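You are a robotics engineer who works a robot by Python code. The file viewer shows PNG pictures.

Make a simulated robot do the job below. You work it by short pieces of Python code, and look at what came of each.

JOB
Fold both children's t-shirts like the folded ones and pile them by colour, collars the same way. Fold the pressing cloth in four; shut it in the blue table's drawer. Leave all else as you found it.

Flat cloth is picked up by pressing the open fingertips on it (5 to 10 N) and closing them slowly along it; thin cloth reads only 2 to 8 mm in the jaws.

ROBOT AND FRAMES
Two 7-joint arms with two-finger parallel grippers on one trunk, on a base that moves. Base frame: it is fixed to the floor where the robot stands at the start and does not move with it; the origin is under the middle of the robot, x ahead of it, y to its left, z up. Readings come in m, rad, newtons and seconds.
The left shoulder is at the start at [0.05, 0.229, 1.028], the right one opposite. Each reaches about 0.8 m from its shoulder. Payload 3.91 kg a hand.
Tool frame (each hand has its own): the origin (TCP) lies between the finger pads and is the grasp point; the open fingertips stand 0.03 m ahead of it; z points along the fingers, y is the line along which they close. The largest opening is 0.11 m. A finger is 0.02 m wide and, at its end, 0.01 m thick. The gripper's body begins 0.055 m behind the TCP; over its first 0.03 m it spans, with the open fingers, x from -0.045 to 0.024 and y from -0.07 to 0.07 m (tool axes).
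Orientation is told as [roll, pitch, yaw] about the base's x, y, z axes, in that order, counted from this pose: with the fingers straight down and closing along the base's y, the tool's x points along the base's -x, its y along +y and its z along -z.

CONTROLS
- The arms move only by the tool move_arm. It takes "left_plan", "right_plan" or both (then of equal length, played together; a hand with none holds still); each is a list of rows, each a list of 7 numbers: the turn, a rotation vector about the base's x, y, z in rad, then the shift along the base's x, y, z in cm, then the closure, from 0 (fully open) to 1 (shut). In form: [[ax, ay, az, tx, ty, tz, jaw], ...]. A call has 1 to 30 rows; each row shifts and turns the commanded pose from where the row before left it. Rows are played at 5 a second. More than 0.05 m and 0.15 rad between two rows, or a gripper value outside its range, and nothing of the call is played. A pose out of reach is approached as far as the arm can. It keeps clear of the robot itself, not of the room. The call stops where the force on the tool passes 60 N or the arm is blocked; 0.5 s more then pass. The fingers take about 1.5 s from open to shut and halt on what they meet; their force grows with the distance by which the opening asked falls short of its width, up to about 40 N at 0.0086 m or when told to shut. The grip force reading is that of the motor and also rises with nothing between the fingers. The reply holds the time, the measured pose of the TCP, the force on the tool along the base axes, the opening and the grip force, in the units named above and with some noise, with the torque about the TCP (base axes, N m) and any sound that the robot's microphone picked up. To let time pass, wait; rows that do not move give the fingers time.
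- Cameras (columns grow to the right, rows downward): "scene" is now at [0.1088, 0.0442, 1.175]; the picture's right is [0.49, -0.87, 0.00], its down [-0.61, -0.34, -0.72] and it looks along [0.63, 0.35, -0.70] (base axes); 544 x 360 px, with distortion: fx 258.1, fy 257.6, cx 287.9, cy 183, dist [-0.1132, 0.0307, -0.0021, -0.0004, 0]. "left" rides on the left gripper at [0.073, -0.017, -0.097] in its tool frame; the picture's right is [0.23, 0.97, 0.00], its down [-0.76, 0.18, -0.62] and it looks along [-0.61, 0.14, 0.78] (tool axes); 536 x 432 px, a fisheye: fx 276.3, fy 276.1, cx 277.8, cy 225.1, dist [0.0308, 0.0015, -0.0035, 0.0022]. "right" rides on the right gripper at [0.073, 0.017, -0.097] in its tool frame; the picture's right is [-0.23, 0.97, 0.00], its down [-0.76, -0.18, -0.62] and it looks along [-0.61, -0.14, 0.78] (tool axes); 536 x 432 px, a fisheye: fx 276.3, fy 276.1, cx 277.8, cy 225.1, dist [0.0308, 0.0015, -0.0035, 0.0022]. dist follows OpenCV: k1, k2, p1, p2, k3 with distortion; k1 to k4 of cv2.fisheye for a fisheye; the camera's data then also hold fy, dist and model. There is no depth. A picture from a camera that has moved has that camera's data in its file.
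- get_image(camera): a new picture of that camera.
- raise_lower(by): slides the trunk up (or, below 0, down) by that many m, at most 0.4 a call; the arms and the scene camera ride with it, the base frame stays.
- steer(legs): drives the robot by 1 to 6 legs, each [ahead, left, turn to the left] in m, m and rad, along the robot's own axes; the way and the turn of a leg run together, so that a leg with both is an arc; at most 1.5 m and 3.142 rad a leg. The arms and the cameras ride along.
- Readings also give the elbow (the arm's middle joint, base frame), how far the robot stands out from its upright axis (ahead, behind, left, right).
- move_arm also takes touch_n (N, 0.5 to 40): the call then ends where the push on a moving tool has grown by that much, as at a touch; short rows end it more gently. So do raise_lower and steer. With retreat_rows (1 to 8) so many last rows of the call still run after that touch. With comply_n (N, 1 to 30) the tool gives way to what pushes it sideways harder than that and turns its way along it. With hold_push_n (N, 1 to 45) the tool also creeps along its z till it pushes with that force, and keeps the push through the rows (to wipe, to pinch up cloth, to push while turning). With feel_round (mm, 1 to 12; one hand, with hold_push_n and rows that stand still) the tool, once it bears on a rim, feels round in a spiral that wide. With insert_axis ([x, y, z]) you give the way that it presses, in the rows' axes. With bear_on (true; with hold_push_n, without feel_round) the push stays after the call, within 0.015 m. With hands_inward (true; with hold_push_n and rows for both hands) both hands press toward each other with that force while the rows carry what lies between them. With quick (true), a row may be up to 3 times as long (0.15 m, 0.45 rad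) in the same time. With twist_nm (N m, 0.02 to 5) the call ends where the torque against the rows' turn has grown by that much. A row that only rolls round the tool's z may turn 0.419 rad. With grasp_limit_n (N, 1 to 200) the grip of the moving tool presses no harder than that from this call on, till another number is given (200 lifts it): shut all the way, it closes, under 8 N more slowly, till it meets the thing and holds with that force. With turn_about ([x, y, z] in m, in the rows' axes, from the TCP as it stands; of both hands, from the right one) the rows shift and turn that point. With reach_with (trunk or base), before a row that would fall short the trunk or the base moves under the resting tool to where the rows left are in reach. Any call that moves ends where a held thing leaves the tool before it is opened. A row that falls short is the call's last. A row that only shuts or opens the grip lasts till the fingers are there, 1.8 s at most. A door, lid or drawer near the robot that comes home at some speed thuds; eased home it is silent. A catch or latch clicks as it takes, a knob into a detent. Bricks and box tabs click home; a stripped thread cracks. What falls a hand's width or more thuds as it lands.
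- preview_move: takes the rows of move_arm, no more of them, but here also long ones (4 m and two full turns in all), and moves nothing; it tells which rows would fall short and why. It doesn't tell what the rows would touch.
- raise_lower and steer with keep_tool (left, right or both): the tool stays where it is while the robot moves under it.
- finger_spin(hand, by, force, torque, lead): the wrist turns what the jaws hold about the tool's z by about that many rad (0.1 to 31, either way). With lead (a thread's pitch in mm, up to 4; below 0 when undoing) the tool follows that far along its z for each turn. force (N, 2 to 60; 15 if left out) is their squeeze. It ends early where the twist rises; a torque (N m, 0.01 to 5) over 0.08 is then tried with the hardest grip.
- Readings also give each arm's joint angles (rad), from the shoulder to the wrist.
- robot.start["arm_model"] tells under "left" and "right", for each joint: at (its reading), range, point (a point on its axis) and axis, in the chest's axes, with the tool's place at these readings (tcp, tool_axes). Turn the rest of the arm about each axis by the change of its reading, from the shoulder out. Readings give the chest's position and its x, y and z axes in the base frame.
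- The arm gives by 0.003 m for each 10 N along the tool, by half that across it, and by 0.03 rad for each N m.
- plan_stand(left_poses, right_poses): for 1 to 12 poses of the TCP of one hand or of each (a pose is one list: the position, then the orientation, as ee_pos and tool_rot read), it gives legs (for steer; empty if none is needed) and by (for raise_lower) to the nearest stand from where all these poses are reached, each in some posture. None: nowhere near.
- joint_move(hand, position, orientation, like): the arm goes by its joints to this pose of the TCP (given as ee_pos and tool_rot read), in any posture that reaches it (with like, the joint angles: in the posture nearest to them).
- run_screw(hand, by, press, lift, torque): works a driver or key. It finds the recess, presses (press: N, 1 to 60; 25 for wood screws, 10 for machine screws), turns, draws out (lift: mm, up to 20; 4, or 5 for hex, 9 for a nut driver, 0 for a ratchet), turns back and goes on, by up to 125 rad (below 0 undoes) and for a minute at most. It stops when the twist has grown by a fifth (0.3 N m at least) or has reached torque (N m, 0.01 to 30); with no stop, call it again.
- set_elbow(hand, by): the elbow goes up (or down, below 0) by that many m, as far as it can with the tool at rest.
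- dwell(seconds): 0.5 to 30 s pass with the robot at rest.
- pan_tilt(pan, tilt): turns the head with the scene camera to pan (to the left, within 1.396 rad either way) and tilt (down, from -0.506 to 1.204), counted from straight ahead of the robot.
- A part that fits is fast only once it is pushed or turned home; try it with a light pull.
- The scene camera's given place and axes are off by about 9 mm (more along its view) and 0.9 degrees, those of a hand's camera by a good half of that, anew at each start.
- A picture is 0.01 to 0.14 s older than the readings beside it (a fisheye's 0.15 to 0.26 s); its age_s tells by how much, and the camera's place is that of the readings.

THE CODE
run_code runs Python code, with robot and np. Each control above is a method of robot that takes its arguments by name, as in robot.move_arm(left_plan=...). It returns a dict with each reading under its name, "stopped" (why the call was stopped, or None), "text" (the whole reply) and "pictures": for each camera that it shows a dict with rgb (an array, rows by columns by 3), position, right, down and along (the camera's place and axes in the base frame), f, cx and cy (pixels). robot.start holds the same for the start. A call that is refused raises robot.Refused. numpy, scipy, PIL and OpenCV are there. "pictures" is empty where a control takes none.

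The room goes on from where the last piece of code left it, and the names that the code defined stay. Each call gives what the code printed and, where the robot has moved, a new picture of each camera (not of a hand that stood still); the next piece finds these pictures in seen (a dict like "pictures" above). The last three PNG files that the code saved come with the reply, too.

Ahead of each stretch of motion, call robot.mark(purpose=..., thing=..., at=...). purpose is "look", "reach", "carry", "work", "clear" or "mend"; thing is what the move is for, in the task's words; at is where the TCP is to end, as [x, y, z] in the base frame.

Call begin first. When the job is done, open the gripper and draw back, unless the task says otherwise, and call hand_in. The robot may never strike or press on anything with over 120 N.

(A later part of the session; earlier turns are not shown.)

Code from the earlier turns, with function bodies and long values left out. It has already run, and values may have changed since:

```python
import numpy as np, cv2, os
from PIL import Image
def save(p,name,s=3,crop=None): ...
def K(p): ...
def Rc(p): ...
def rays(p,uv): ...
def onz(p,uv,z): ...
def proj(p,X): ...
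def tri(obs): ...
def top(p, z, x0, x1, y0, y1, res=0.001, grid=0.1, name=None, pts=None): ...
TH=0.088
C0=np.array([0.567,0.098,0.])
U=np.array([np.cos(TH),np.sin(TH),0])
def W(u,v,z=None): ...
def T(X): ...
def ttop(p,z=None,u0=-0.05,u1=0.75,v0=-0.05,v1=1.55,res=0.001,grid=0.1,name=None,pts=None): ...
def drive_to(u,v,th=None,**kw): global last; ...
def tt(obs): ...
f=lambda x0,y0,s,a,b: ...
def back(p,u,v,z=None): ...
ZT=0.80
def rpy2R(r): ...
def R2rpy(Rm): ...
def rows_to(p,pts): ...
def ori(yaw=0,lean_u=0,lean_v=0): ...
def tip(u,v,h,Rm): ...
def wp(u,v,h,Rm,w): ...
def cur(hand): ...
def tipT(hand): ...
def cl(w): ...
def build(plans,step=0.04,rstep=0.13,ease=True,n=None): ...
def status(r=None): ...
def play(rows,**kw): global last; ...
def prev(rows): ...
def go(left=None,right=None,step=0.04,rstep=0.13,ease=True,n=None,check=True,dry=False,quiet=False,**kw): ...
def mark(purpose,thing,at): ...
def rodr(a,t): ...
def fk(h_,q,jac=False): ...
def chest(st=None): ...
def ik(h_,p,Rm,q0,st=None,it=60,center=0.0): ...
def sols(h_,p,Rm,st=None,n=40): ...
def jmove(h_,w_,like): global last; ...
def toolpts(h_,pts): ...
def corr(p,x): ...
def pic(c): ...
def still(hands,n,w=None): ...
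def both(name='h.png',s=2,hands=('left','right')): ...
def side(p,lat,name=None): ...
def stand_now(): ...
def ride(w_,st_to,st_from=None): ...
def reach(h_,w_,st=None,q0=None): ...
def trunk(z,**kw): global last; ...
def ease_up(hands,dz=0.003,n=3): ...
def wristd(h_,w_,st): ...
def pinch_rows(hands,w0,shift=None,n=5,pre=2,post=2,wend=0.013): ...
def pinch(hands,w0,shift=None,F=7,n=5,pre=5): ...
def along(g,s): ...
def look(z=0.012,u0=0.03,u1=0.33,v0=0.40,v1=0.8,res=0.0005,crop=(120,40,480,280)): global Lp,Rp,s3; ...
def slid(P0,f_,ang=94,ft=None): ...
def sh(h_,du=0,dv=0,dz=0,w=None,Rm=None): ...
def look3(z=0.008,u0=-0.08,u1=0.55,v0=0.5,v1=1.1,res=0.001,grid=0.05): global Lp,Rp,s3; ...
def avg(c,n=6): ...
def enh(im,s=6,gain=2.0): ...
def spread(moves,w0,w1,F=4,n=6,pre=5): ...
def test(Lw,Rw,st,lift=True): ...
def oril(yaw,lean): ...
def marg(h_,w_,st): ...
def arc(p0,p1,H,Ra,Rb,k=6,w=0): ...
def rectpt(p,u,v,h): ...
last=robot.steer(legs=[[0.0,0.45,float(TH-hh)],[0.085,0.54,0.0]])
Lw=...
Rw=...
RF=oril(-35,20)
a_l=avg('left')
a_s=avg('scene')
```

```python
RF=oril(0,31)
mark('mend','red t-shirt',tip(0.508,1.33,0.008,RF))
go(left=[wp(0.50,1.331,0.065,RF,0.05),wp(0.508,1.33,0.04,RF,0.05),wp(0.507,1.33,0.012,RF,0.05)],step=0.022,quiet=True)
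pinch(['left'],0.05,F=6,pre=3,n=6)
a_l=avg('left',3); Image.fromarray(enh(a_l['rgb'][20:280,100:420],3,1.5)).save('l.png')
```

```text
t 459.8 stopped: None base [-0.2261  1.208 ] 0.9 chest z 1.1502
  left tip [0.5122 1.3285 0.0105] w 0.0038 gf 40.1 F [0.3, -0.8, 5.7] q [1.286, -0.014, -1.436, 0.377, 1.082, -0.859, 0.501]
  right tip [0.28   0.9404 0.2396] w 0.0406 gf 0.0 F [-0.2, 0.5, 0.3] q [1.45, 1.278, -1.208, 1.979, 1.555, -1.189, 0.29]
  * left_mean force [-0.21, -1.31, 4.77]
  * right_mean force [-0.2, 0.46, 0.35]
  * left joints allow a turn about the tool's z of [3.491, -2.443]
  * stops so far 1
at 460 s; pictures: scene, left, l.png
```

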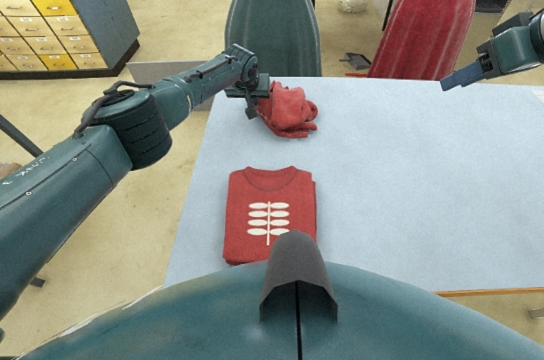

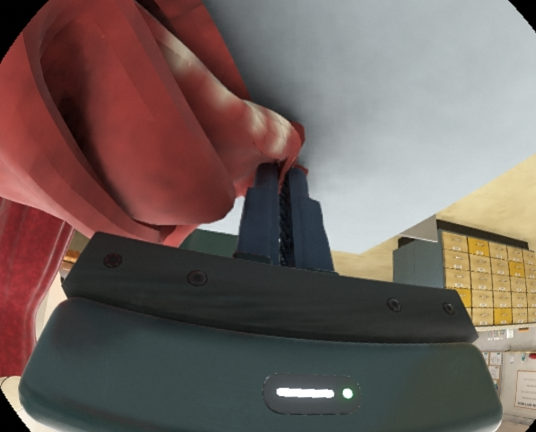

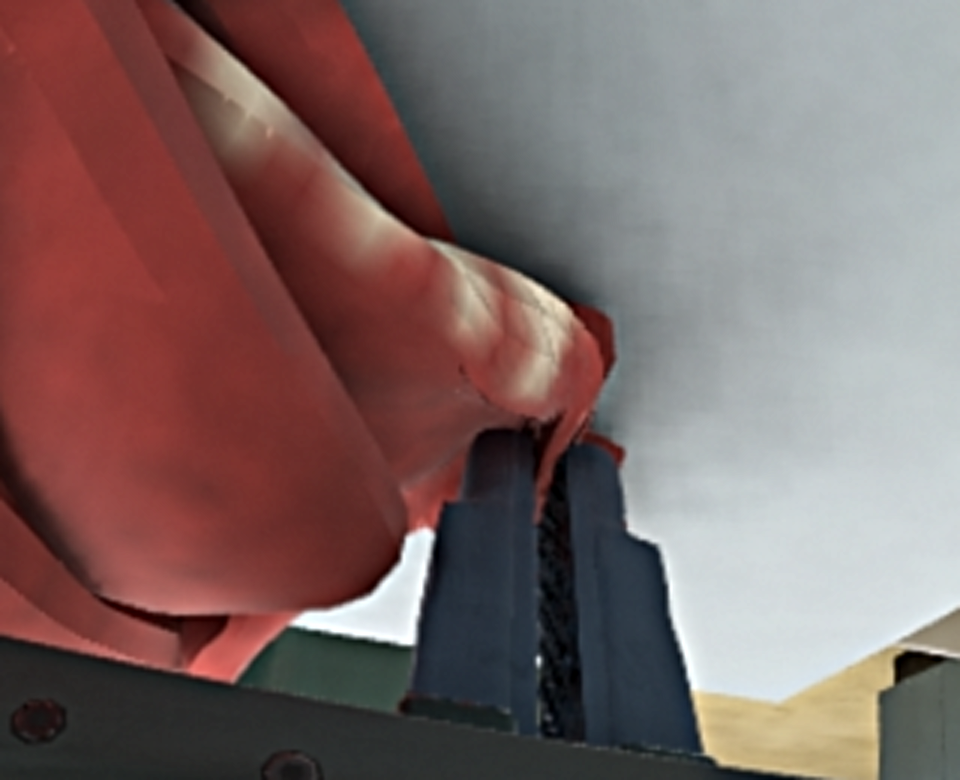

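```python
mark('carry','red t-shirt',tip(0.36,1.25,0.54,oril(-10,65)))
Lw=[wp(0.50,1.315,0.08,RF,0),wp(0.46,1.27,0.27,oril(-5,42),0),wp(0.41,1.25,0.43,oril(-8,56),0),wp(0.36,1.25,0.54,oril(-10,65),0)]
go(left=Lw,step=0.035)
if last['left_grip_width']>0.001:
    drive_to(-0.235,0.80,TH)
    last=robot.pan_tilt(pan=0.0,tilt=0.5); status()
a_l=avg('left',3); a_r=avg('right',3); a_s=avg('scene',3); save(a_s,'s.png',3,(130,0,430,360)); save(a_r,'r.png',2)
```

```text
t 464.1 stopped: None base [-0.2261  1.208 ] 0.9 chest z 1.1496
  left tip [0.3586 1.2514 0.5358] w 0.0036 gf 39.7 F [0.0, -0.8, -2.2] q [1.991, 0.353, -1.196, 1.531, 1.0, -1.478, 0.948]
  right tip [0.2806 0.9403 0.2393] w 0.0406 gf 0.0 F [-0.1, 0.4, 0.3] q [1.452, 1.278, -1.208, 1.979, 1.557, -1.19, 0.29]
  * left joints allow a turn about the tool's z of [4.014, -2.793]
  * stops so far 1
[-0.011956162963154006, -0.40797164830966015, -0.015] None [-0.2351  0.814   0.    ] 0.097
t 470.0 stopped: None base [-0.2351  0.8137] 0.5 chest z 1.1499
  left tip [0.3516 0.847  0.5351] w 0.0036 gf 39.8 F [0.0, -0.9, -2.0] q [1.991, 0.353, -1.196, 1.531, 1.0, -1.477, 0.948]
  right tip [0.2693 0.5371 0.2393] w 0.0406 gf 0.0 F [-0.2, 0.5, 0.3] q [1.452, 1.278, -1.208, 1.979, 1.557, -1.19, 0.29]
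  * stops so far 1
at 471 s; pictures: scene, right, left, s.png, r.png
```

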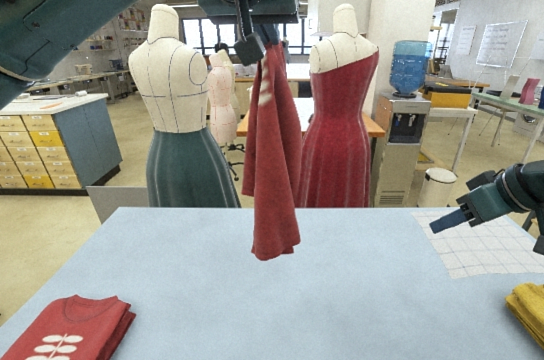

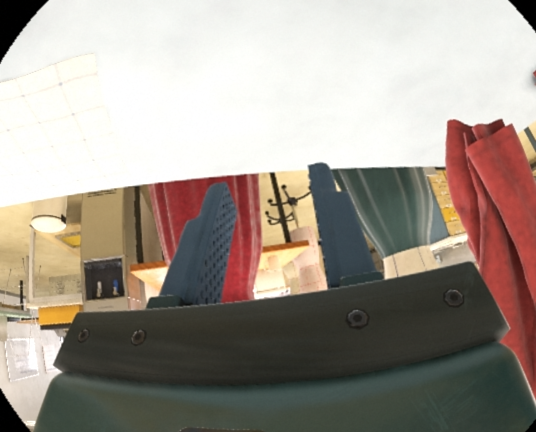

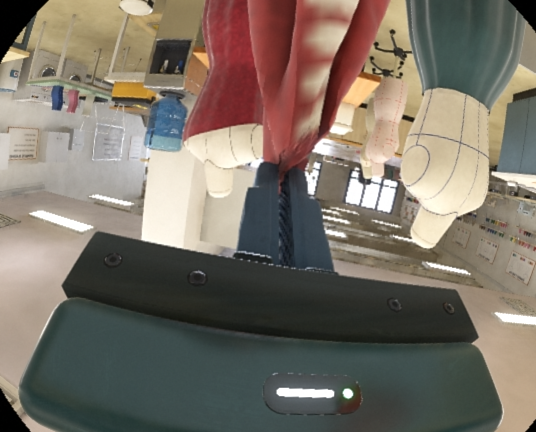

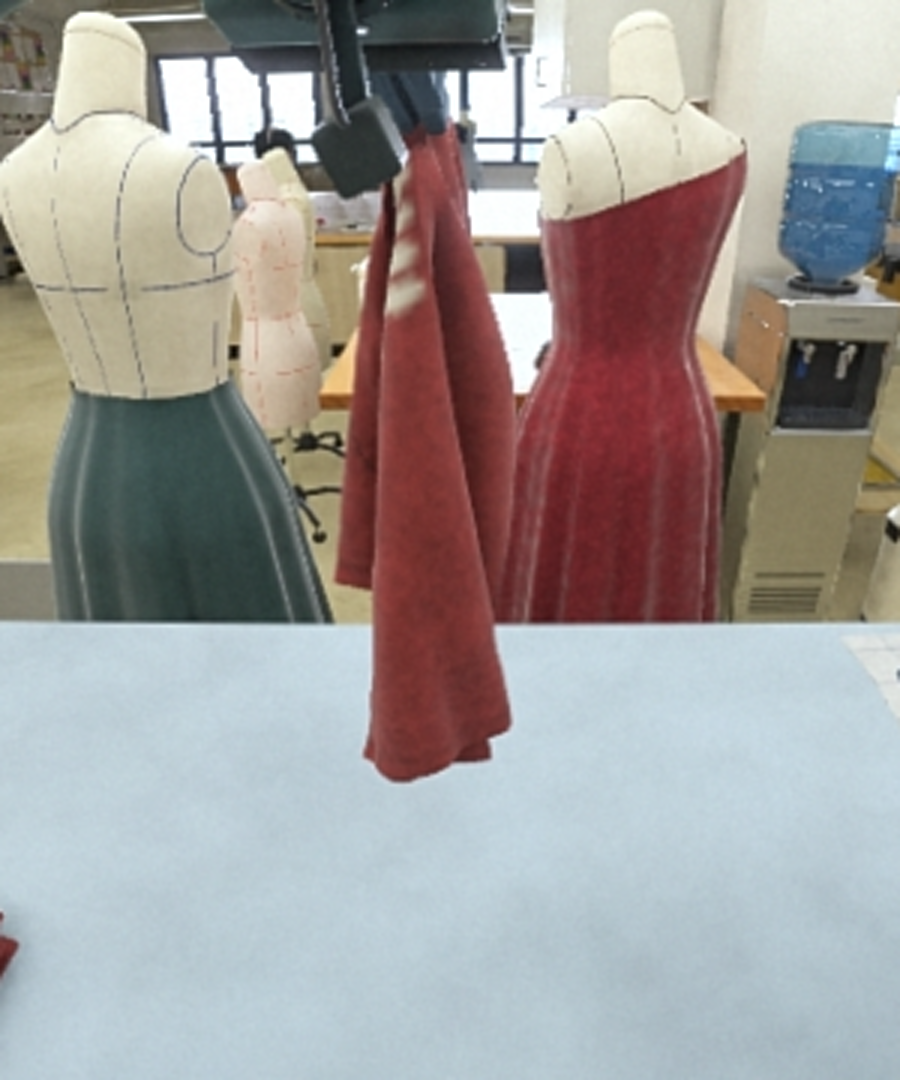

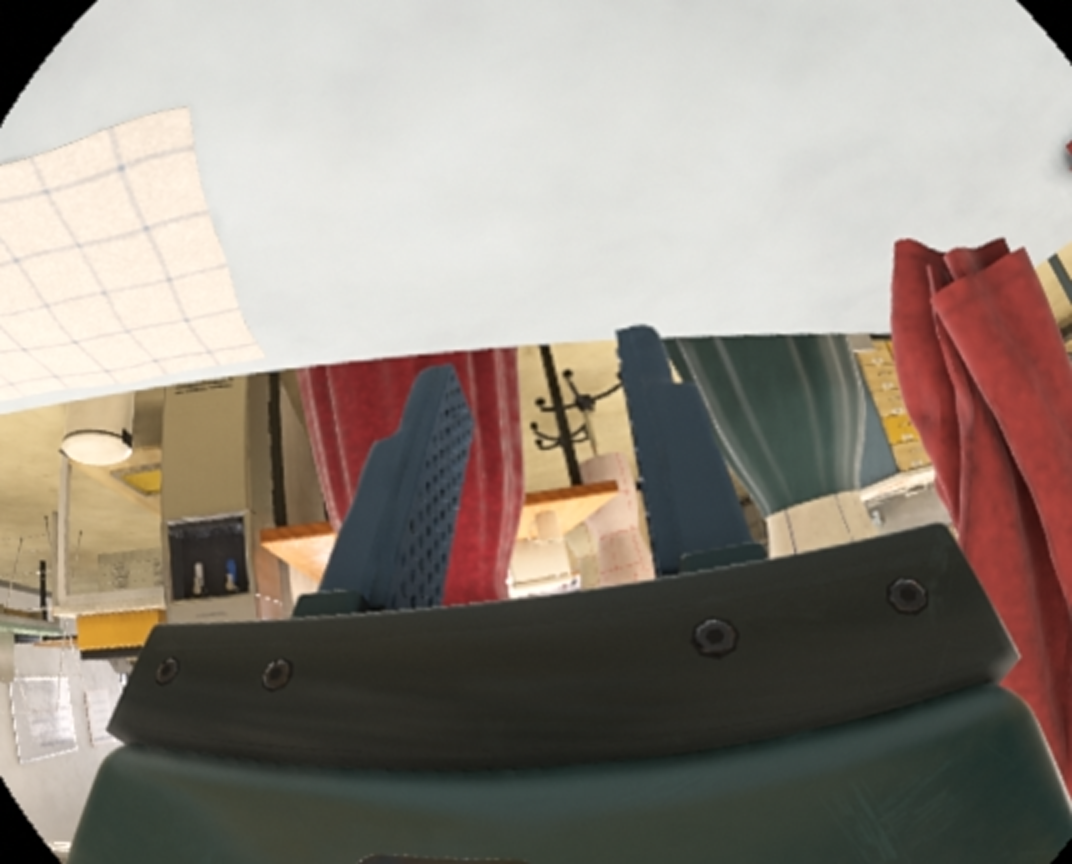

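```python
a_r=avg('right',10); a_s=avg('scene',10)
im=a_s['rgb'][25:275,225:320]; im=(255*(im/255.)**0.7).astype(np.uint8)
im2=a_r['rgb'][105:400,430:536]; im2=(255*(im2/255.)**0.8).astype(np.uint8)[::-1,::-1]
A=enh(im,4.4,2.5);B=enh(np.ascontiguousarray(im2),3.73,2.0)
H=min(A.shape[0],B.shape[0]); Image.fromarray(np.hstack([A[:H],B[:H]])).save('s.png')
```

```text
at 471 s; pictures: s.png
```

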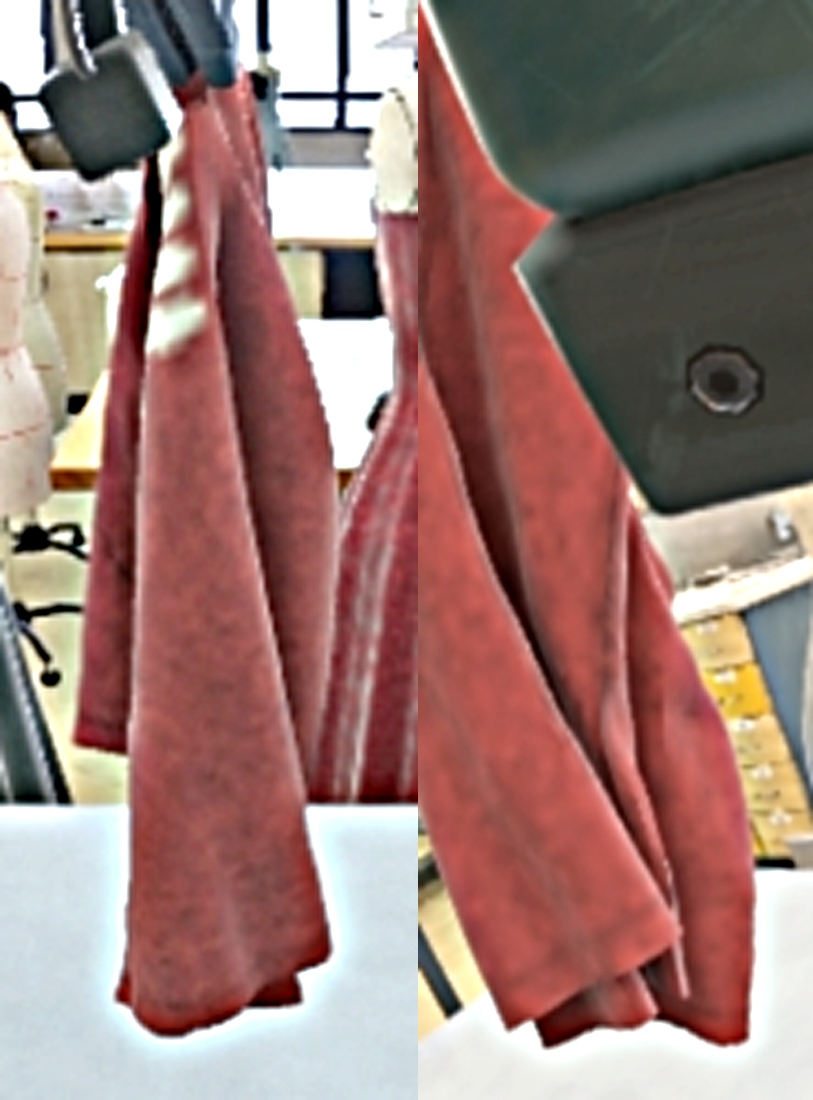

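```python
mark('carry','red t-shirt',tip(0.07,0.82,0.025,oril(-15,5)))
Lw=[wp(0.43,0.83,0.46,oril(-10,58),0),wp(0.44,0.82,0.38,oril(-10,52),0),wp(0.33,0.82,0.25,oril(-12,38),0),wp(0.20,0.82,0.12,oril(-15,20),0),wp(0.08,0.82,0.03,oril(-15,5),0)]
go(left=Lw,step=0.04,quiet=True)
last=robot.pan_tilt(pan=0.0,tilt=0.95); status()
a_l=avg('left',3); a_r=avg('right',3); a_s=avg('scene',6); save(a_s,'s.png',4,(170,80,400,290))
```

```text
t 476.5 stopped: None base [-0.2351  0.8137] 0.5 chest z 1.1494
  left tip [0.08   0.8199 0.0309] w 0.0036 gf 39.4 F [1.1, -0.8, 0.1] q [1.22, 0.33, -1.604, 2.087, 1.122, -1.597, 1.489]
  right tip [0.2693 0.5371 0.2394] w 0.0406 gf 0.0 F [-0.2, 0.3, 0.4] q [1.452, 1.278, -1.208, 1.979, 1.557, -1.19, 0.29]
  * stops so far 1
at 476 s; pictures: scene, left, s.png
```

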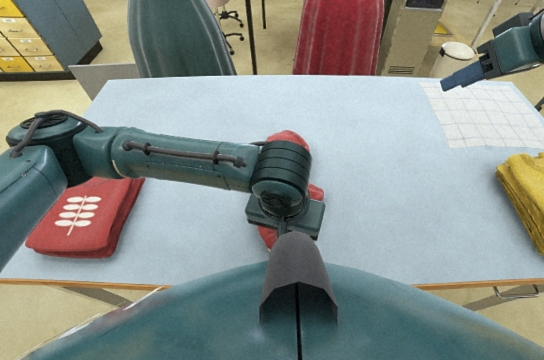

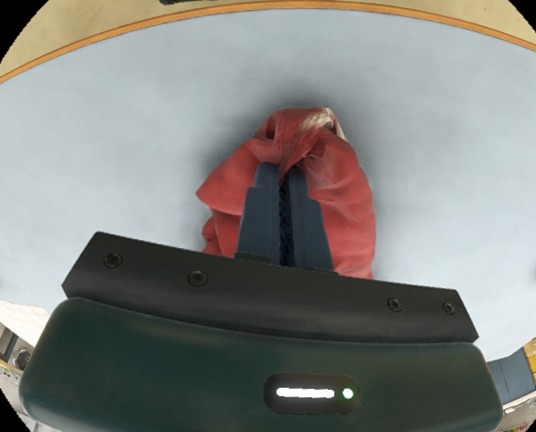

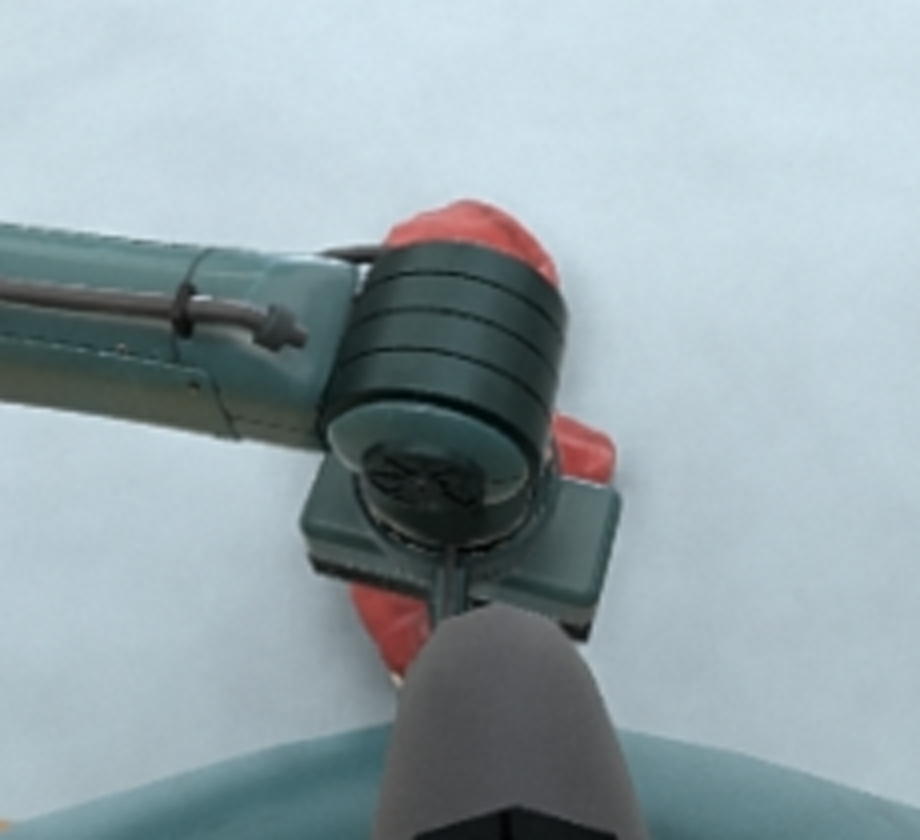

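```python
mark('reach','red t-shirt',tip(0.2,0.95,0.12,ori(-80,0,-8)))
go(left=[sh('left',0,0,0,0.04),wp(0.09,0.84,0.10,oril(-25,5),0.04),wp(0.19,0.95,0.13,ori(-80,0,-8),0.04)],right=[sh('right',-0.01,0.02,-0.01),wp(0.24,0.60,0.19,ori(45,15,15),0.04),wp(0.19,0.67,0.13,ori(80,0,8),0.04)],step=0.045,rstep=0.145)
a_l=avg('left',6); a_r=avg('right',6); a_s=avg('scene',6)
def gam(im,g=0.75): return (255*(im/255.)**g).astype(np.uint8)
Image.fromarray(np.hstack([enh(gam(ttop(p_,ZT+0.025,0.0,0.45,0.68,0.94,res=0.0005,grid=0.05)),1,1.0) for p_ in(a_l,a_s,a_r)])).save('t2.png')
Image.fromarray(enh(a_s['rgb'][115:275,235:345],6.5,2.0)).save('s.png')
```

```text
t 479.8 stopped: None base [-0.2351  0.8137] 0.5 chest z 1.148
  left tip [0.1898 0.9506 0.1294] w 0.0404 gf 0.1 F [0.5, -0.7, -0.6] q [1.405, 0.771, -1.372, 1.937, 1.548, -1.562, -0.25]
  right tip [0.1902 0.6702 0.1299] w 0.0406 gf 0.1 F [0.2, 0.0, 0.3] q [1.44, 0.798, -1.412, 1.946, 1.567, -1.538, -0.251]
  * left joints allow a turn about the tool's z of [2.618, -3.142]
  * right joints allow a turn about the tool's z of [3.142, -2.618]
  * stops so far 1
at 480 s; pictures: scene, right, left, t2.png, s.png
```

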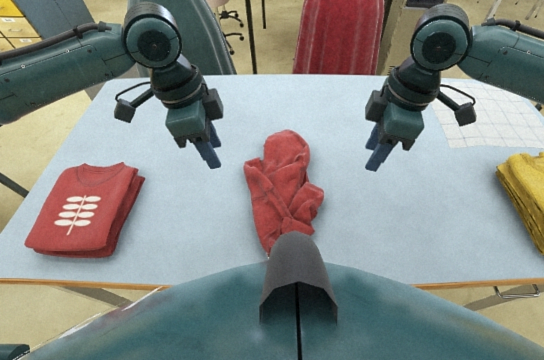

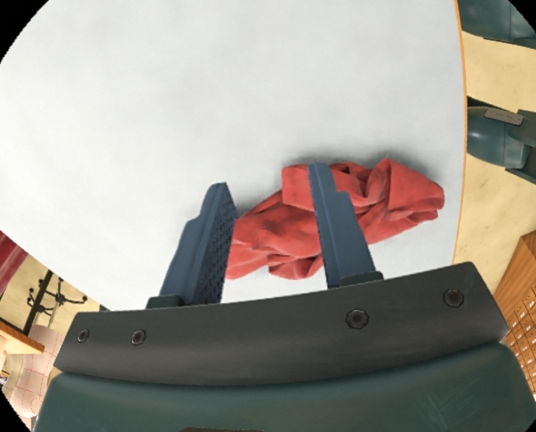

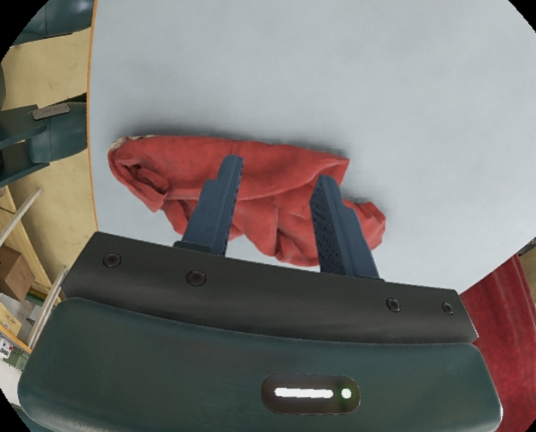

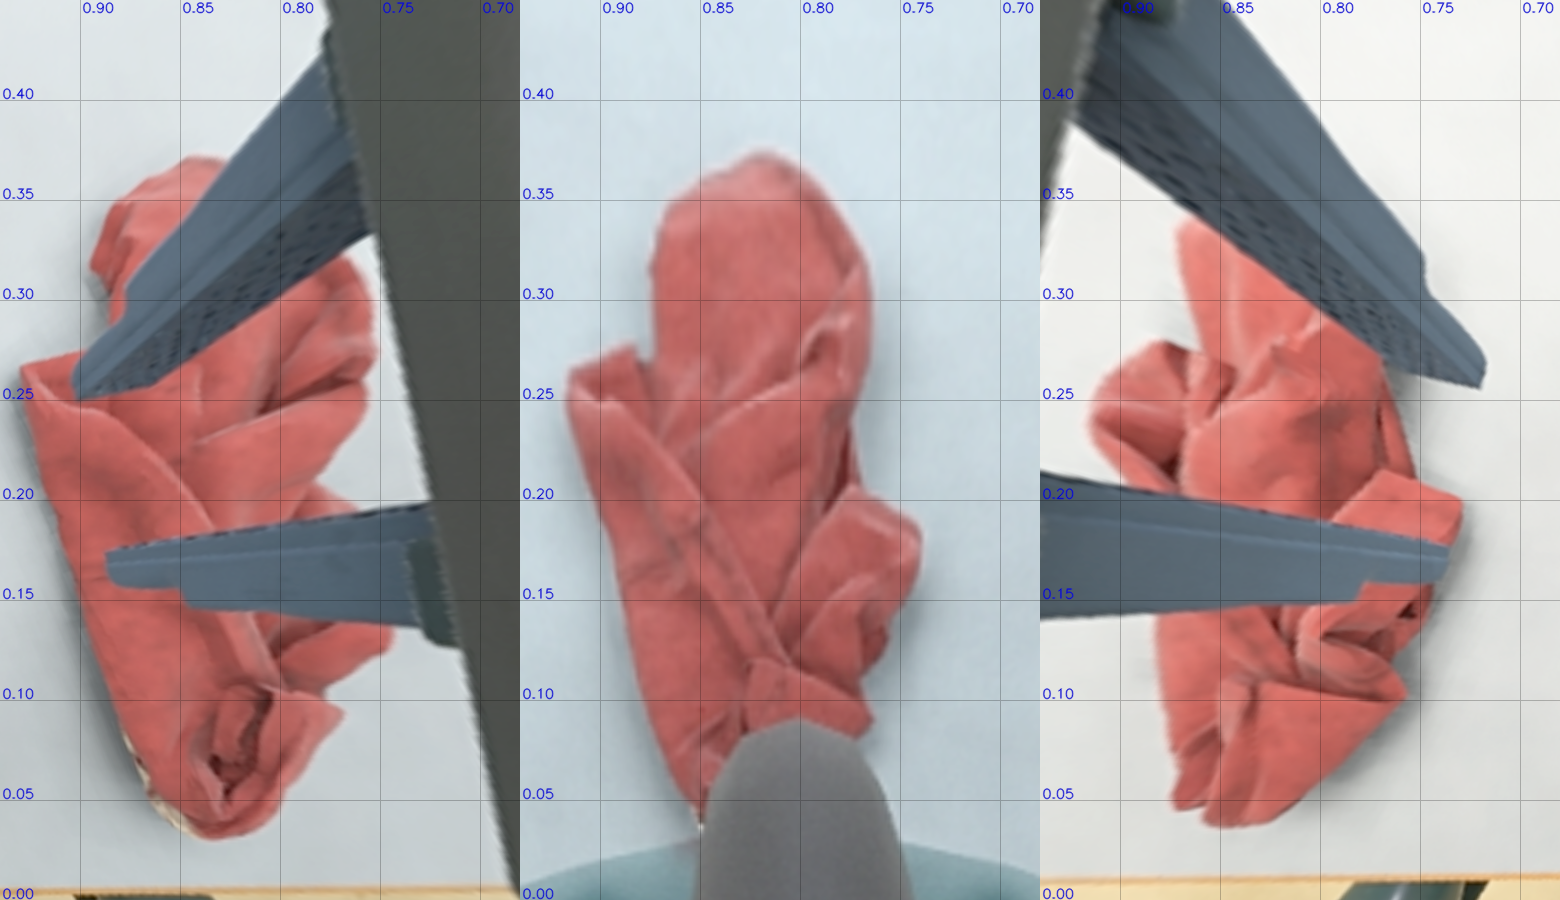

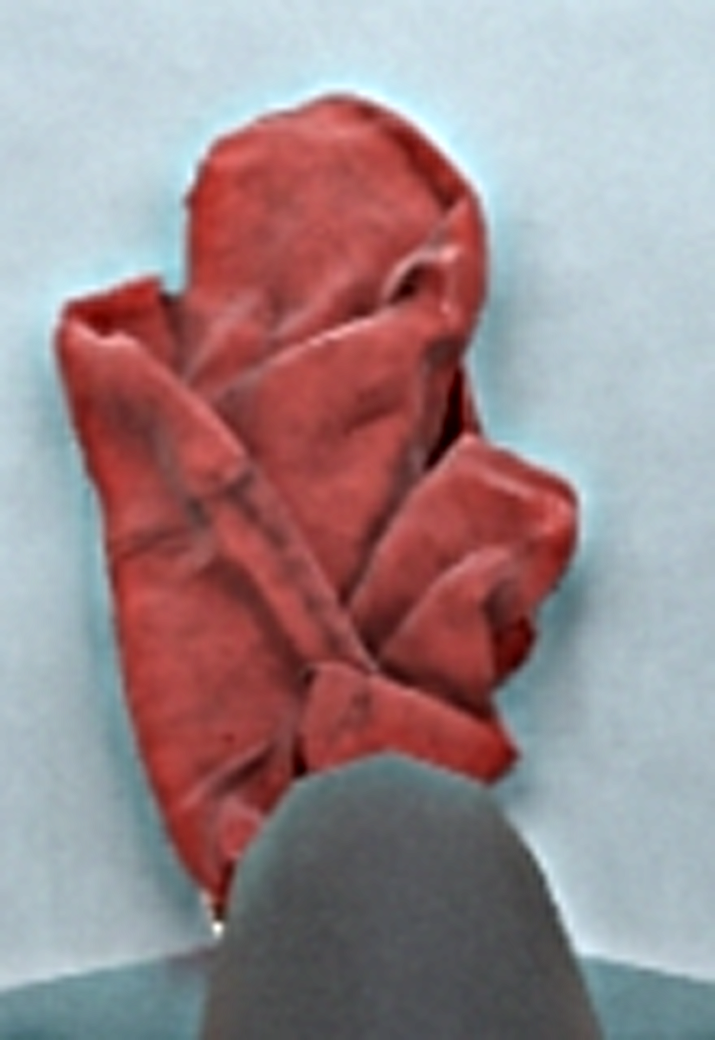

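```python
RL=ori(-65,0,-3); RR=ori(62,0,3)
mark('reach','red t-shirt',tip(0.255,0.908,0.01,RL))
go(left=[wp(0.245,0.915,0.085,RL,0.04),wp(0.255,0.91,0.055,RL,0.04)],right=[wp(0.19,0.73,0.085,RR,0.04),wp(0.19,0.75,0.055,RR,0.04)],step=0.035)
a_l=avg('left',6); a_r=avg('right',6)
Image.fromarray(np.hstack([enh(gam(a_l['rgb'][40:270,110:400]),3,1.8),enh(gam(a_r['rgb'][40:270,190:480]),3,1.8)])).save('l.png')
Image.fromarray(np.hstack([gam(ttop(a_l,ZT+0.012,0.15,0.33,0.82,0.98,res=0.0003,grid=0.02)),gam(ttop(a_r,ZT+0.012,0.08,0.26,0.69,0.85,res=0.0003,grid=0.02))])).save('t2.png')
```

```text
t 481.3 stopped: None base [-0.2351  0.8137] 0.5 chest z 1.1503
  left tip [0.2548 0.9098 0.0547] w 0.0404 gf 0.1 F [0.6, -0.6, -0.4] q [1.337, 0.496, -1.484, 1.564, 1.391, -1.499, -0.077]
  right tip [0.1899 0.7502 0.0547] w 0.0406 gf 0.1 F [0.1, -0.1, 0.3] q [1.337, 0.499, -1.531, 1.805, 1.367, -1.494, 0.229]
  * left joints allow a turn about the tool's z of [2.793, -3.142]
  * right joints allow a turn about the tool's z of [2.793, -3.142]
  * stops so far 1
Traceback (most recent call last):
  File "code129", line 6, in <module>
    Image.fromarray(np.hstack([gam(ttop(a_l,ZT+0.012,0.15,0.33,0.82,0.98,res=0.0003,grid=0.02)),gam(ttop(a_r,ZT+0.012,0.08,0.26,0.69,0.85,res=0.0003,grid=0.02))])).save('t2.png')
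                    ~~~~~~~~~^^^^^^^^^^^^^^^^^^^^^^^^^^^^^^^^^^^^^^^^^^^^^^^^^^^^^^^^^^^^^^^^^^^^^^^^^^^^^^^^^^^^^^^^^^^^^^^^^^^^^^^^^^^^^^^^^^^^^^^^^^^^^^^^^^^^^
ValueError: all the input array dimensions except for the concatenation axis must match exactly, but along dimension 0, the array at index 0 has size 601 and the array at index 1 has size 600
at 481 s; pictures: scene, right, left, l.png
```

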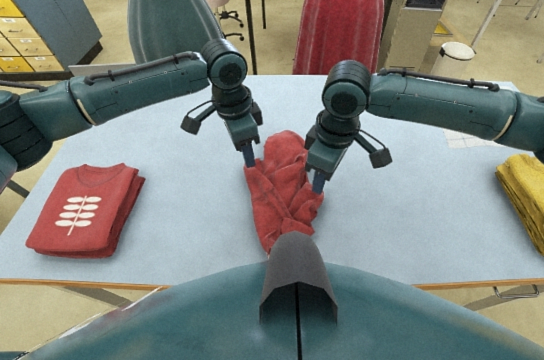

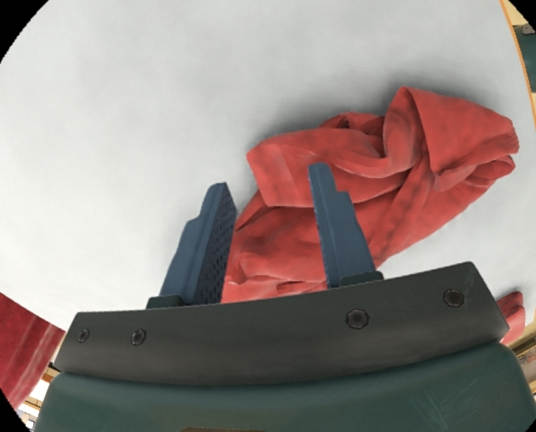

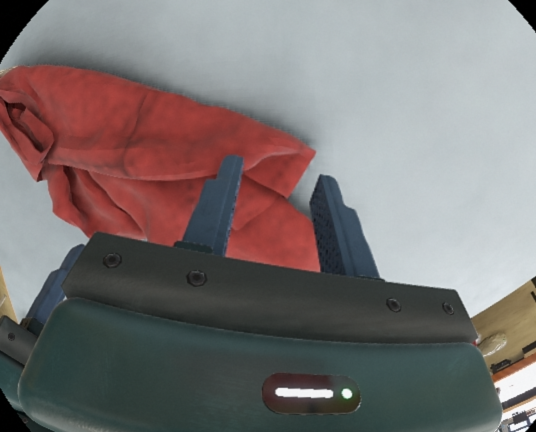

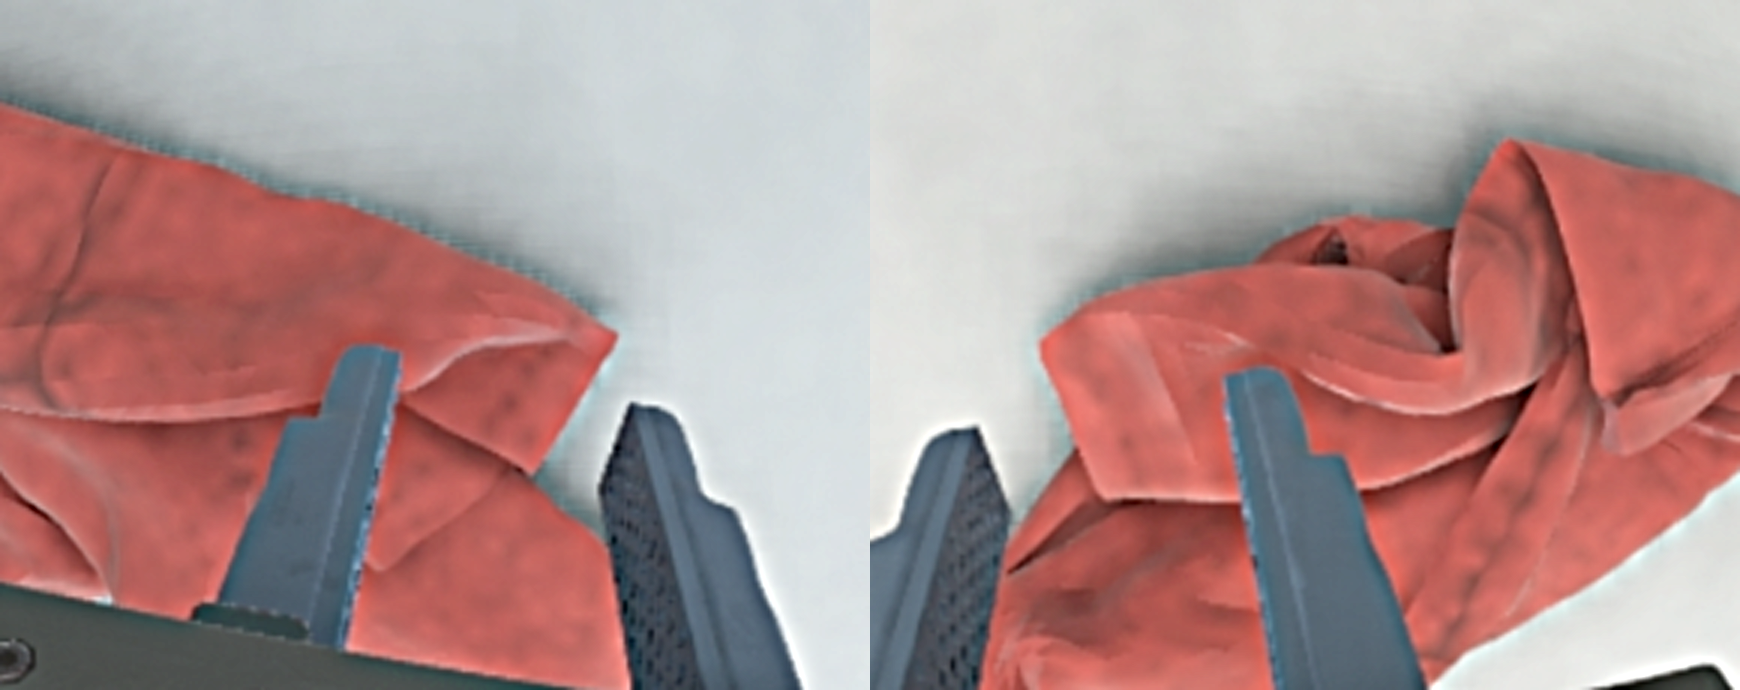

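```python
def hs(ims):
    H=min(i.shape[0] for i in ims); return np.hstack([i[:H] for i in ims])
def onT(p,uv,h): return np.round(T(onz(p,uv,ZT+h))[:,:2],4)
cL=onT(a_l,[(315,151),(287,198)],0.008); cR=onT(a_r,[(247,154),(268,206)],0.012); print(cL,cR)
dL=np.array([np.cos(np.radians(25)),np.sin(np.radians(25))]); dR=np.array([np.cos(np.radians(-28)),np.sin(np.radians(-28))])
pL=cL[0]*0.6+cL[1]*0.4-0.019*dL; pR=cR[0]*0.62+cR[1]*0.38-0.019*dR; print(pL,pR)
RL=ori(-65); RR=ori(62)
go(left=[wp(*pL,0.035,RL,0.04),wp(*pL,0.009,RL,0.04)],right=[wp(*pR,0.035,RR,0.04),wp(*pR,0.011,RR,0.04)],step=0.02,quiet=True)
pinch(['left','right'],0.04,F=6,pre=3,n=6)
```

```text
[[0.277  0.9215]
 [0.2877 0.878 ]] [[0.2007 0.7412]
 [0.2189 0.7811]]
[0.2641 0.8961] [0.1908 0.7653]
t 491.1 stopped: None base [-0.2351  0.8137] 0.5 chest z 1.1501
  left tip [0.2638 0.8955 0.0064] w 0.0036 gf 5.9 F [0.8, -1.6, 5.3] q [1.274, 0.389, -1.532, 1.424, 1.309, -1.461, -0.098]
  right tip [0.1907 0.7657 0.007 ] w 0.0047 gf 6.7 F [0.3, 0.3, 6.2] q [1.271, 0.403, -1.595, 1.7, 1.278, -1.464, 0.23]
  * left_mean force [0.17, -1.43, 5.7]
  * right_mean force [0.09, 0.09, 5.49]
  * left joints allow a turn about the tool's z of [2.793, -3.142]
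  * right joints allow a turn about the tool's z of [3.142, -3.142]
  * stops so far 1
at 491 s; pictures: scene, right, left
```

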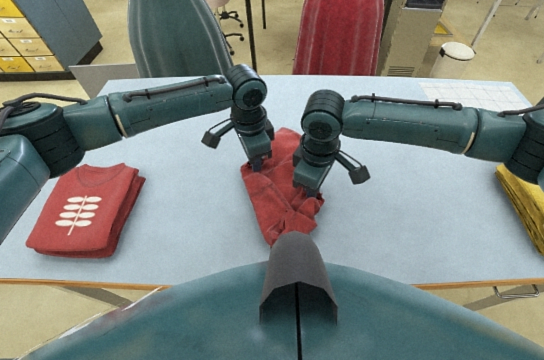

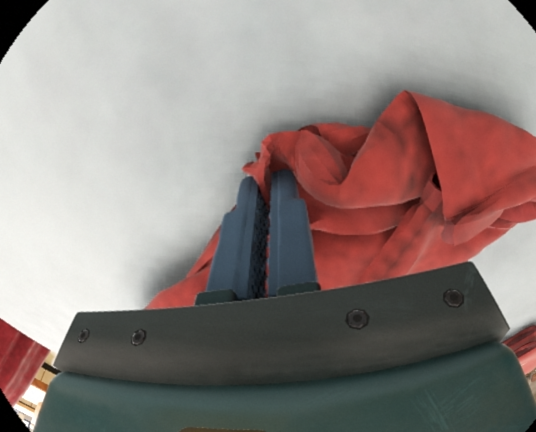

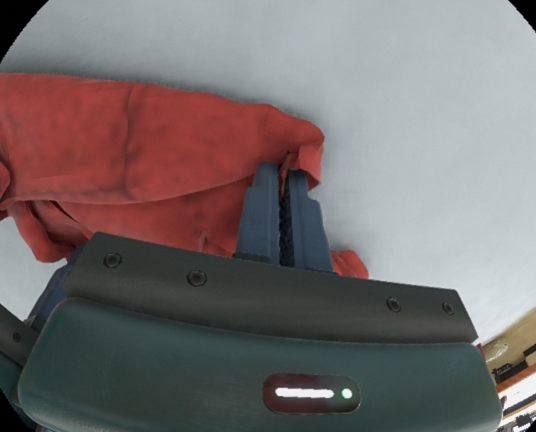

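```python
mark('work','red t-shirt',tip(0.36,0.99,0.44,oril(0,45)))
Lw=[wp(0.265,0.915,0.08,ori(-50,5,0),0),wp(0.31,0.965,0.26,ori(-20,25,0),0),wp(0.36,0.985,0.44,oril(0,45),0)]
Rw=[wp(0.215,0.715,0.08,ori(48,5,0),0),wp(0.30,0.645,0.26,ori(20,25,0),0),wp(0.36,0.62,0.44,oril(0,45),0)]
go(left=Lw,right=Rw,step=0.035,rstep=0.14)
a_l=avg('left',3); a_r=avg('right',3); a_s=avg('scene',3); save(gam(a_s['rgb']),'s.png',3,(130,0,460,220))
```

```text
t 495.1 stopped: None base [-0.2351  0.8137] 0.5 chest z 1.1492
  left tip [0.3606 0.9854 0.4364] w 0.0035 gf 5.2 F [0.3, -0.7, -1.3] q [1.831, 0.586, -1.134, 1.564, 1.136, -1.677, 0.853]
  right tip [0.3604 0.6195 0.4368] w 0.0046 gf 6.1 F [-0.5, 0.3, 0.0] q [1.866, 0.656, -1.185, 1.573, 1.192, -1.642, 0.833]
  * left joints allow a turn about the tool's z of [3.84, -2.443]
  * right joints allow a turn about the tool's z of [2.443, -3.84]
  * stops so far 1
at 498 s; pictures: scene, right, left, s.png
```

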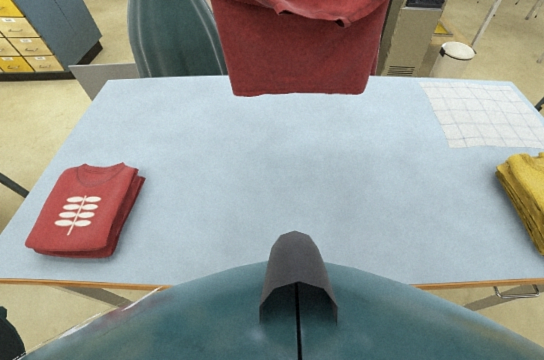

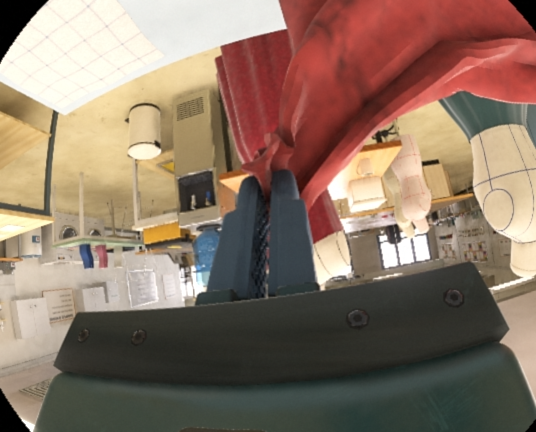

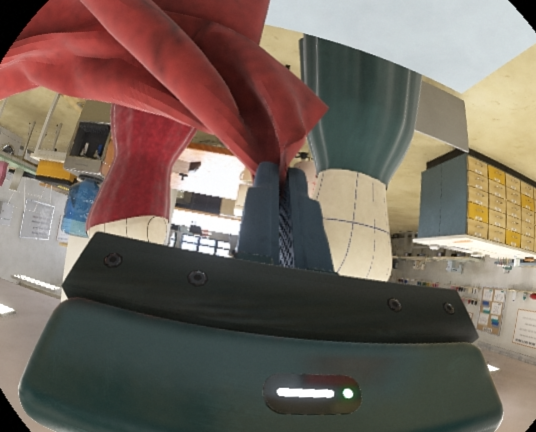

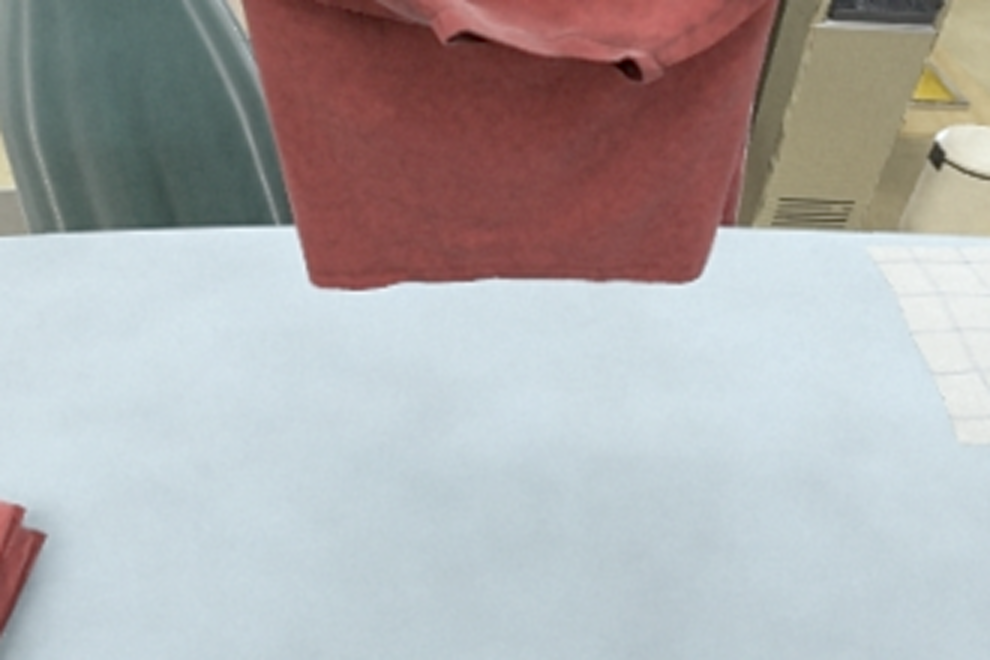

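```python
go(left=[sh('left',0,0.022,0)],right=[sh('right',0,-0.022,0)],n=4,quiet=True)
last=robot.pan_tilt(pan=0.0,tilt=0.62); status()
a_l=avg('left',3); a_r=avg('right',3); a_s=avg('scene',6); Image.fromarray(enh(gam(a_s['rgb'][0:230,140:460]),4,1.8)).save('s.png')
```

```text
t 500.8 stopped: None base [-0.2351  0.8137] 0.5 chest z 1.1499
  left tip [0.3612 1.0076 0.4363] w 0.0035 gf 5.4 F [0.5, -1.1, -1.4] q [1.831, 0.642, -1.14, 1.573, 1.157, -1.655, 0.817]
  right tip [0.3598 0.5982 0.4367] w 0.0046 gf 6.0 F [-0.4, 0.5, 0.1] q [1.855, 0.707, -1.171, 1.583, 1.201, -1.634, 0.792]
  * stops so far 1
at 501 s; pictures: scene, right, left, s.png
```

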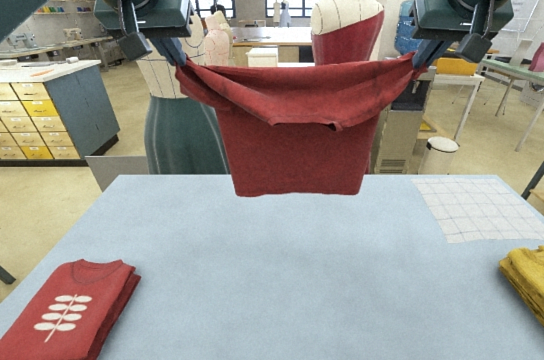

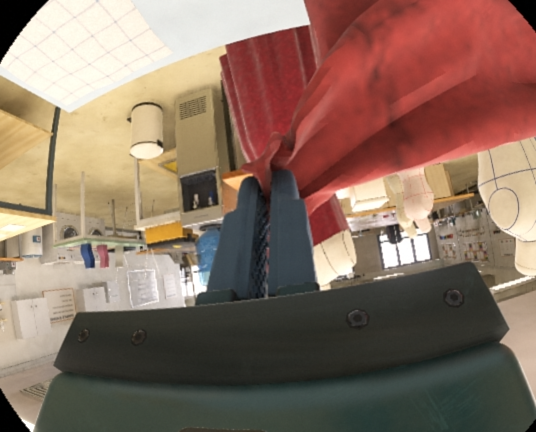

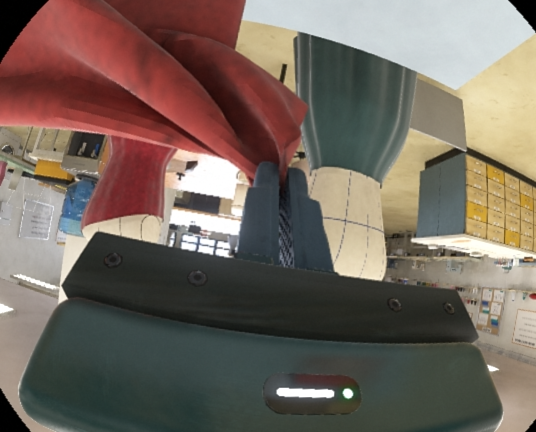

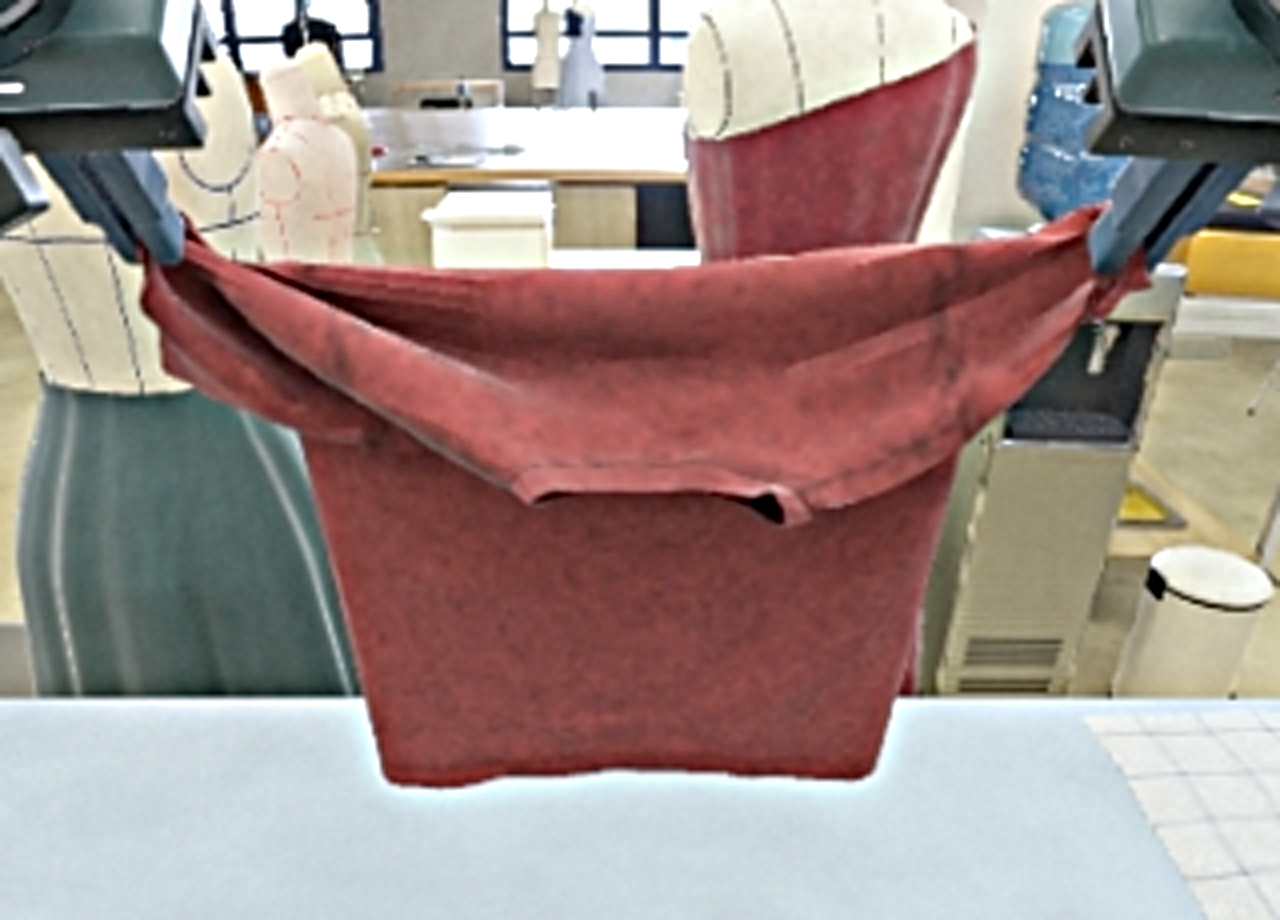

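```python
def onu(p,uv,u0):
    d=rays(p,uv); o=np.array(p['position']); t=(u0-(o-C0)@U)/(d@U); X=T(o+d*t[:,None]); X[:,2]-=ZT; return np.round(X,3)
print(onu(a_s,[f(140,0,4,390,780),f(140,0,4,870,778),f(140,0,4,630,268)],0.375),onu(a_s,[f(140,0,4,530,500),f(140,0,4,800,520)],0.345))
P=[(0.46,0.40,52),(0.525,0.355,56),(0.47,0.295,48),(0.35,0.20,32),(0.235,0.135,18),(0.225,0.105,15),(0.265,0.055,10),(0.30,0.018,5)]
mark('carry','red t-shirt',tip(0.30,1.01,0.018,oril(0,5)))
Lw=[wp(u_,1.01,h_,oril(0,l_),0) for u_,h_,l_ in P];Rw=[wp(u_,0.596,h_,oril(0,l_),0) for u_,h_,l_ in P]
go(left=Lw,right=Rw,step=0.035,dry=True)
```

```text
[[0.375 0.936 0.136]
 [0.375 0.651 0.138]
 [0.375 0.799 0.421]] [[0.345 0.845 0.324]
 [0.345 0.718 0.315]]
21 every row is in reach
at 501 s; pictures: scene
```

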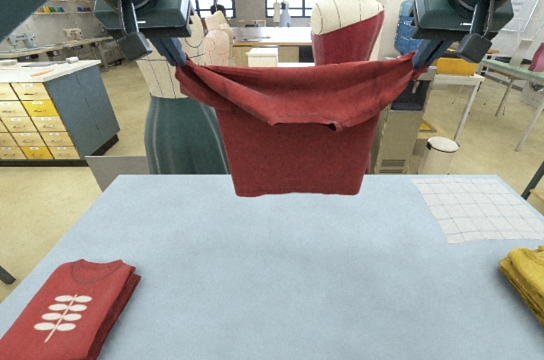

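```python
go(left=Lw,right=Rw,step=0.03,quiet=True)
last=robot.pan_tilt(pan=0.0,tilt=0.95); status()
a_l=avg('left',3); a_r=avg('right',3); a_s=avg('scene',6)
Image.fromarray(gam(ttop(a_s,ZT+0.01,0.0,0.6,0.5,1.1,res=0.0006,grid=0.05))).save('t1.png')
```

```text
t 507.4 stopped: None base [-0.2351  0.8137] 0.5 chest z 1.1498
  left tip [0.2993 1.0102 0.0185] w 0.0035 gf 5.5 F [0.4, -1.1, -0.6] q [1.211, 0.646, -1.388, 1.482, 1.22, -1.447, 0.824]
  right tip [0.2998 0.5957 0.0181] w 0.0046 gf 6.2 F [-0.1, -0.2, 0.3] q [1.251, 0.703, -1.45, 1.491, 1.269, -1.405, 0.798]
  * stops so far 1
at 507 s; pictures: scene, right, left, t1.png
```

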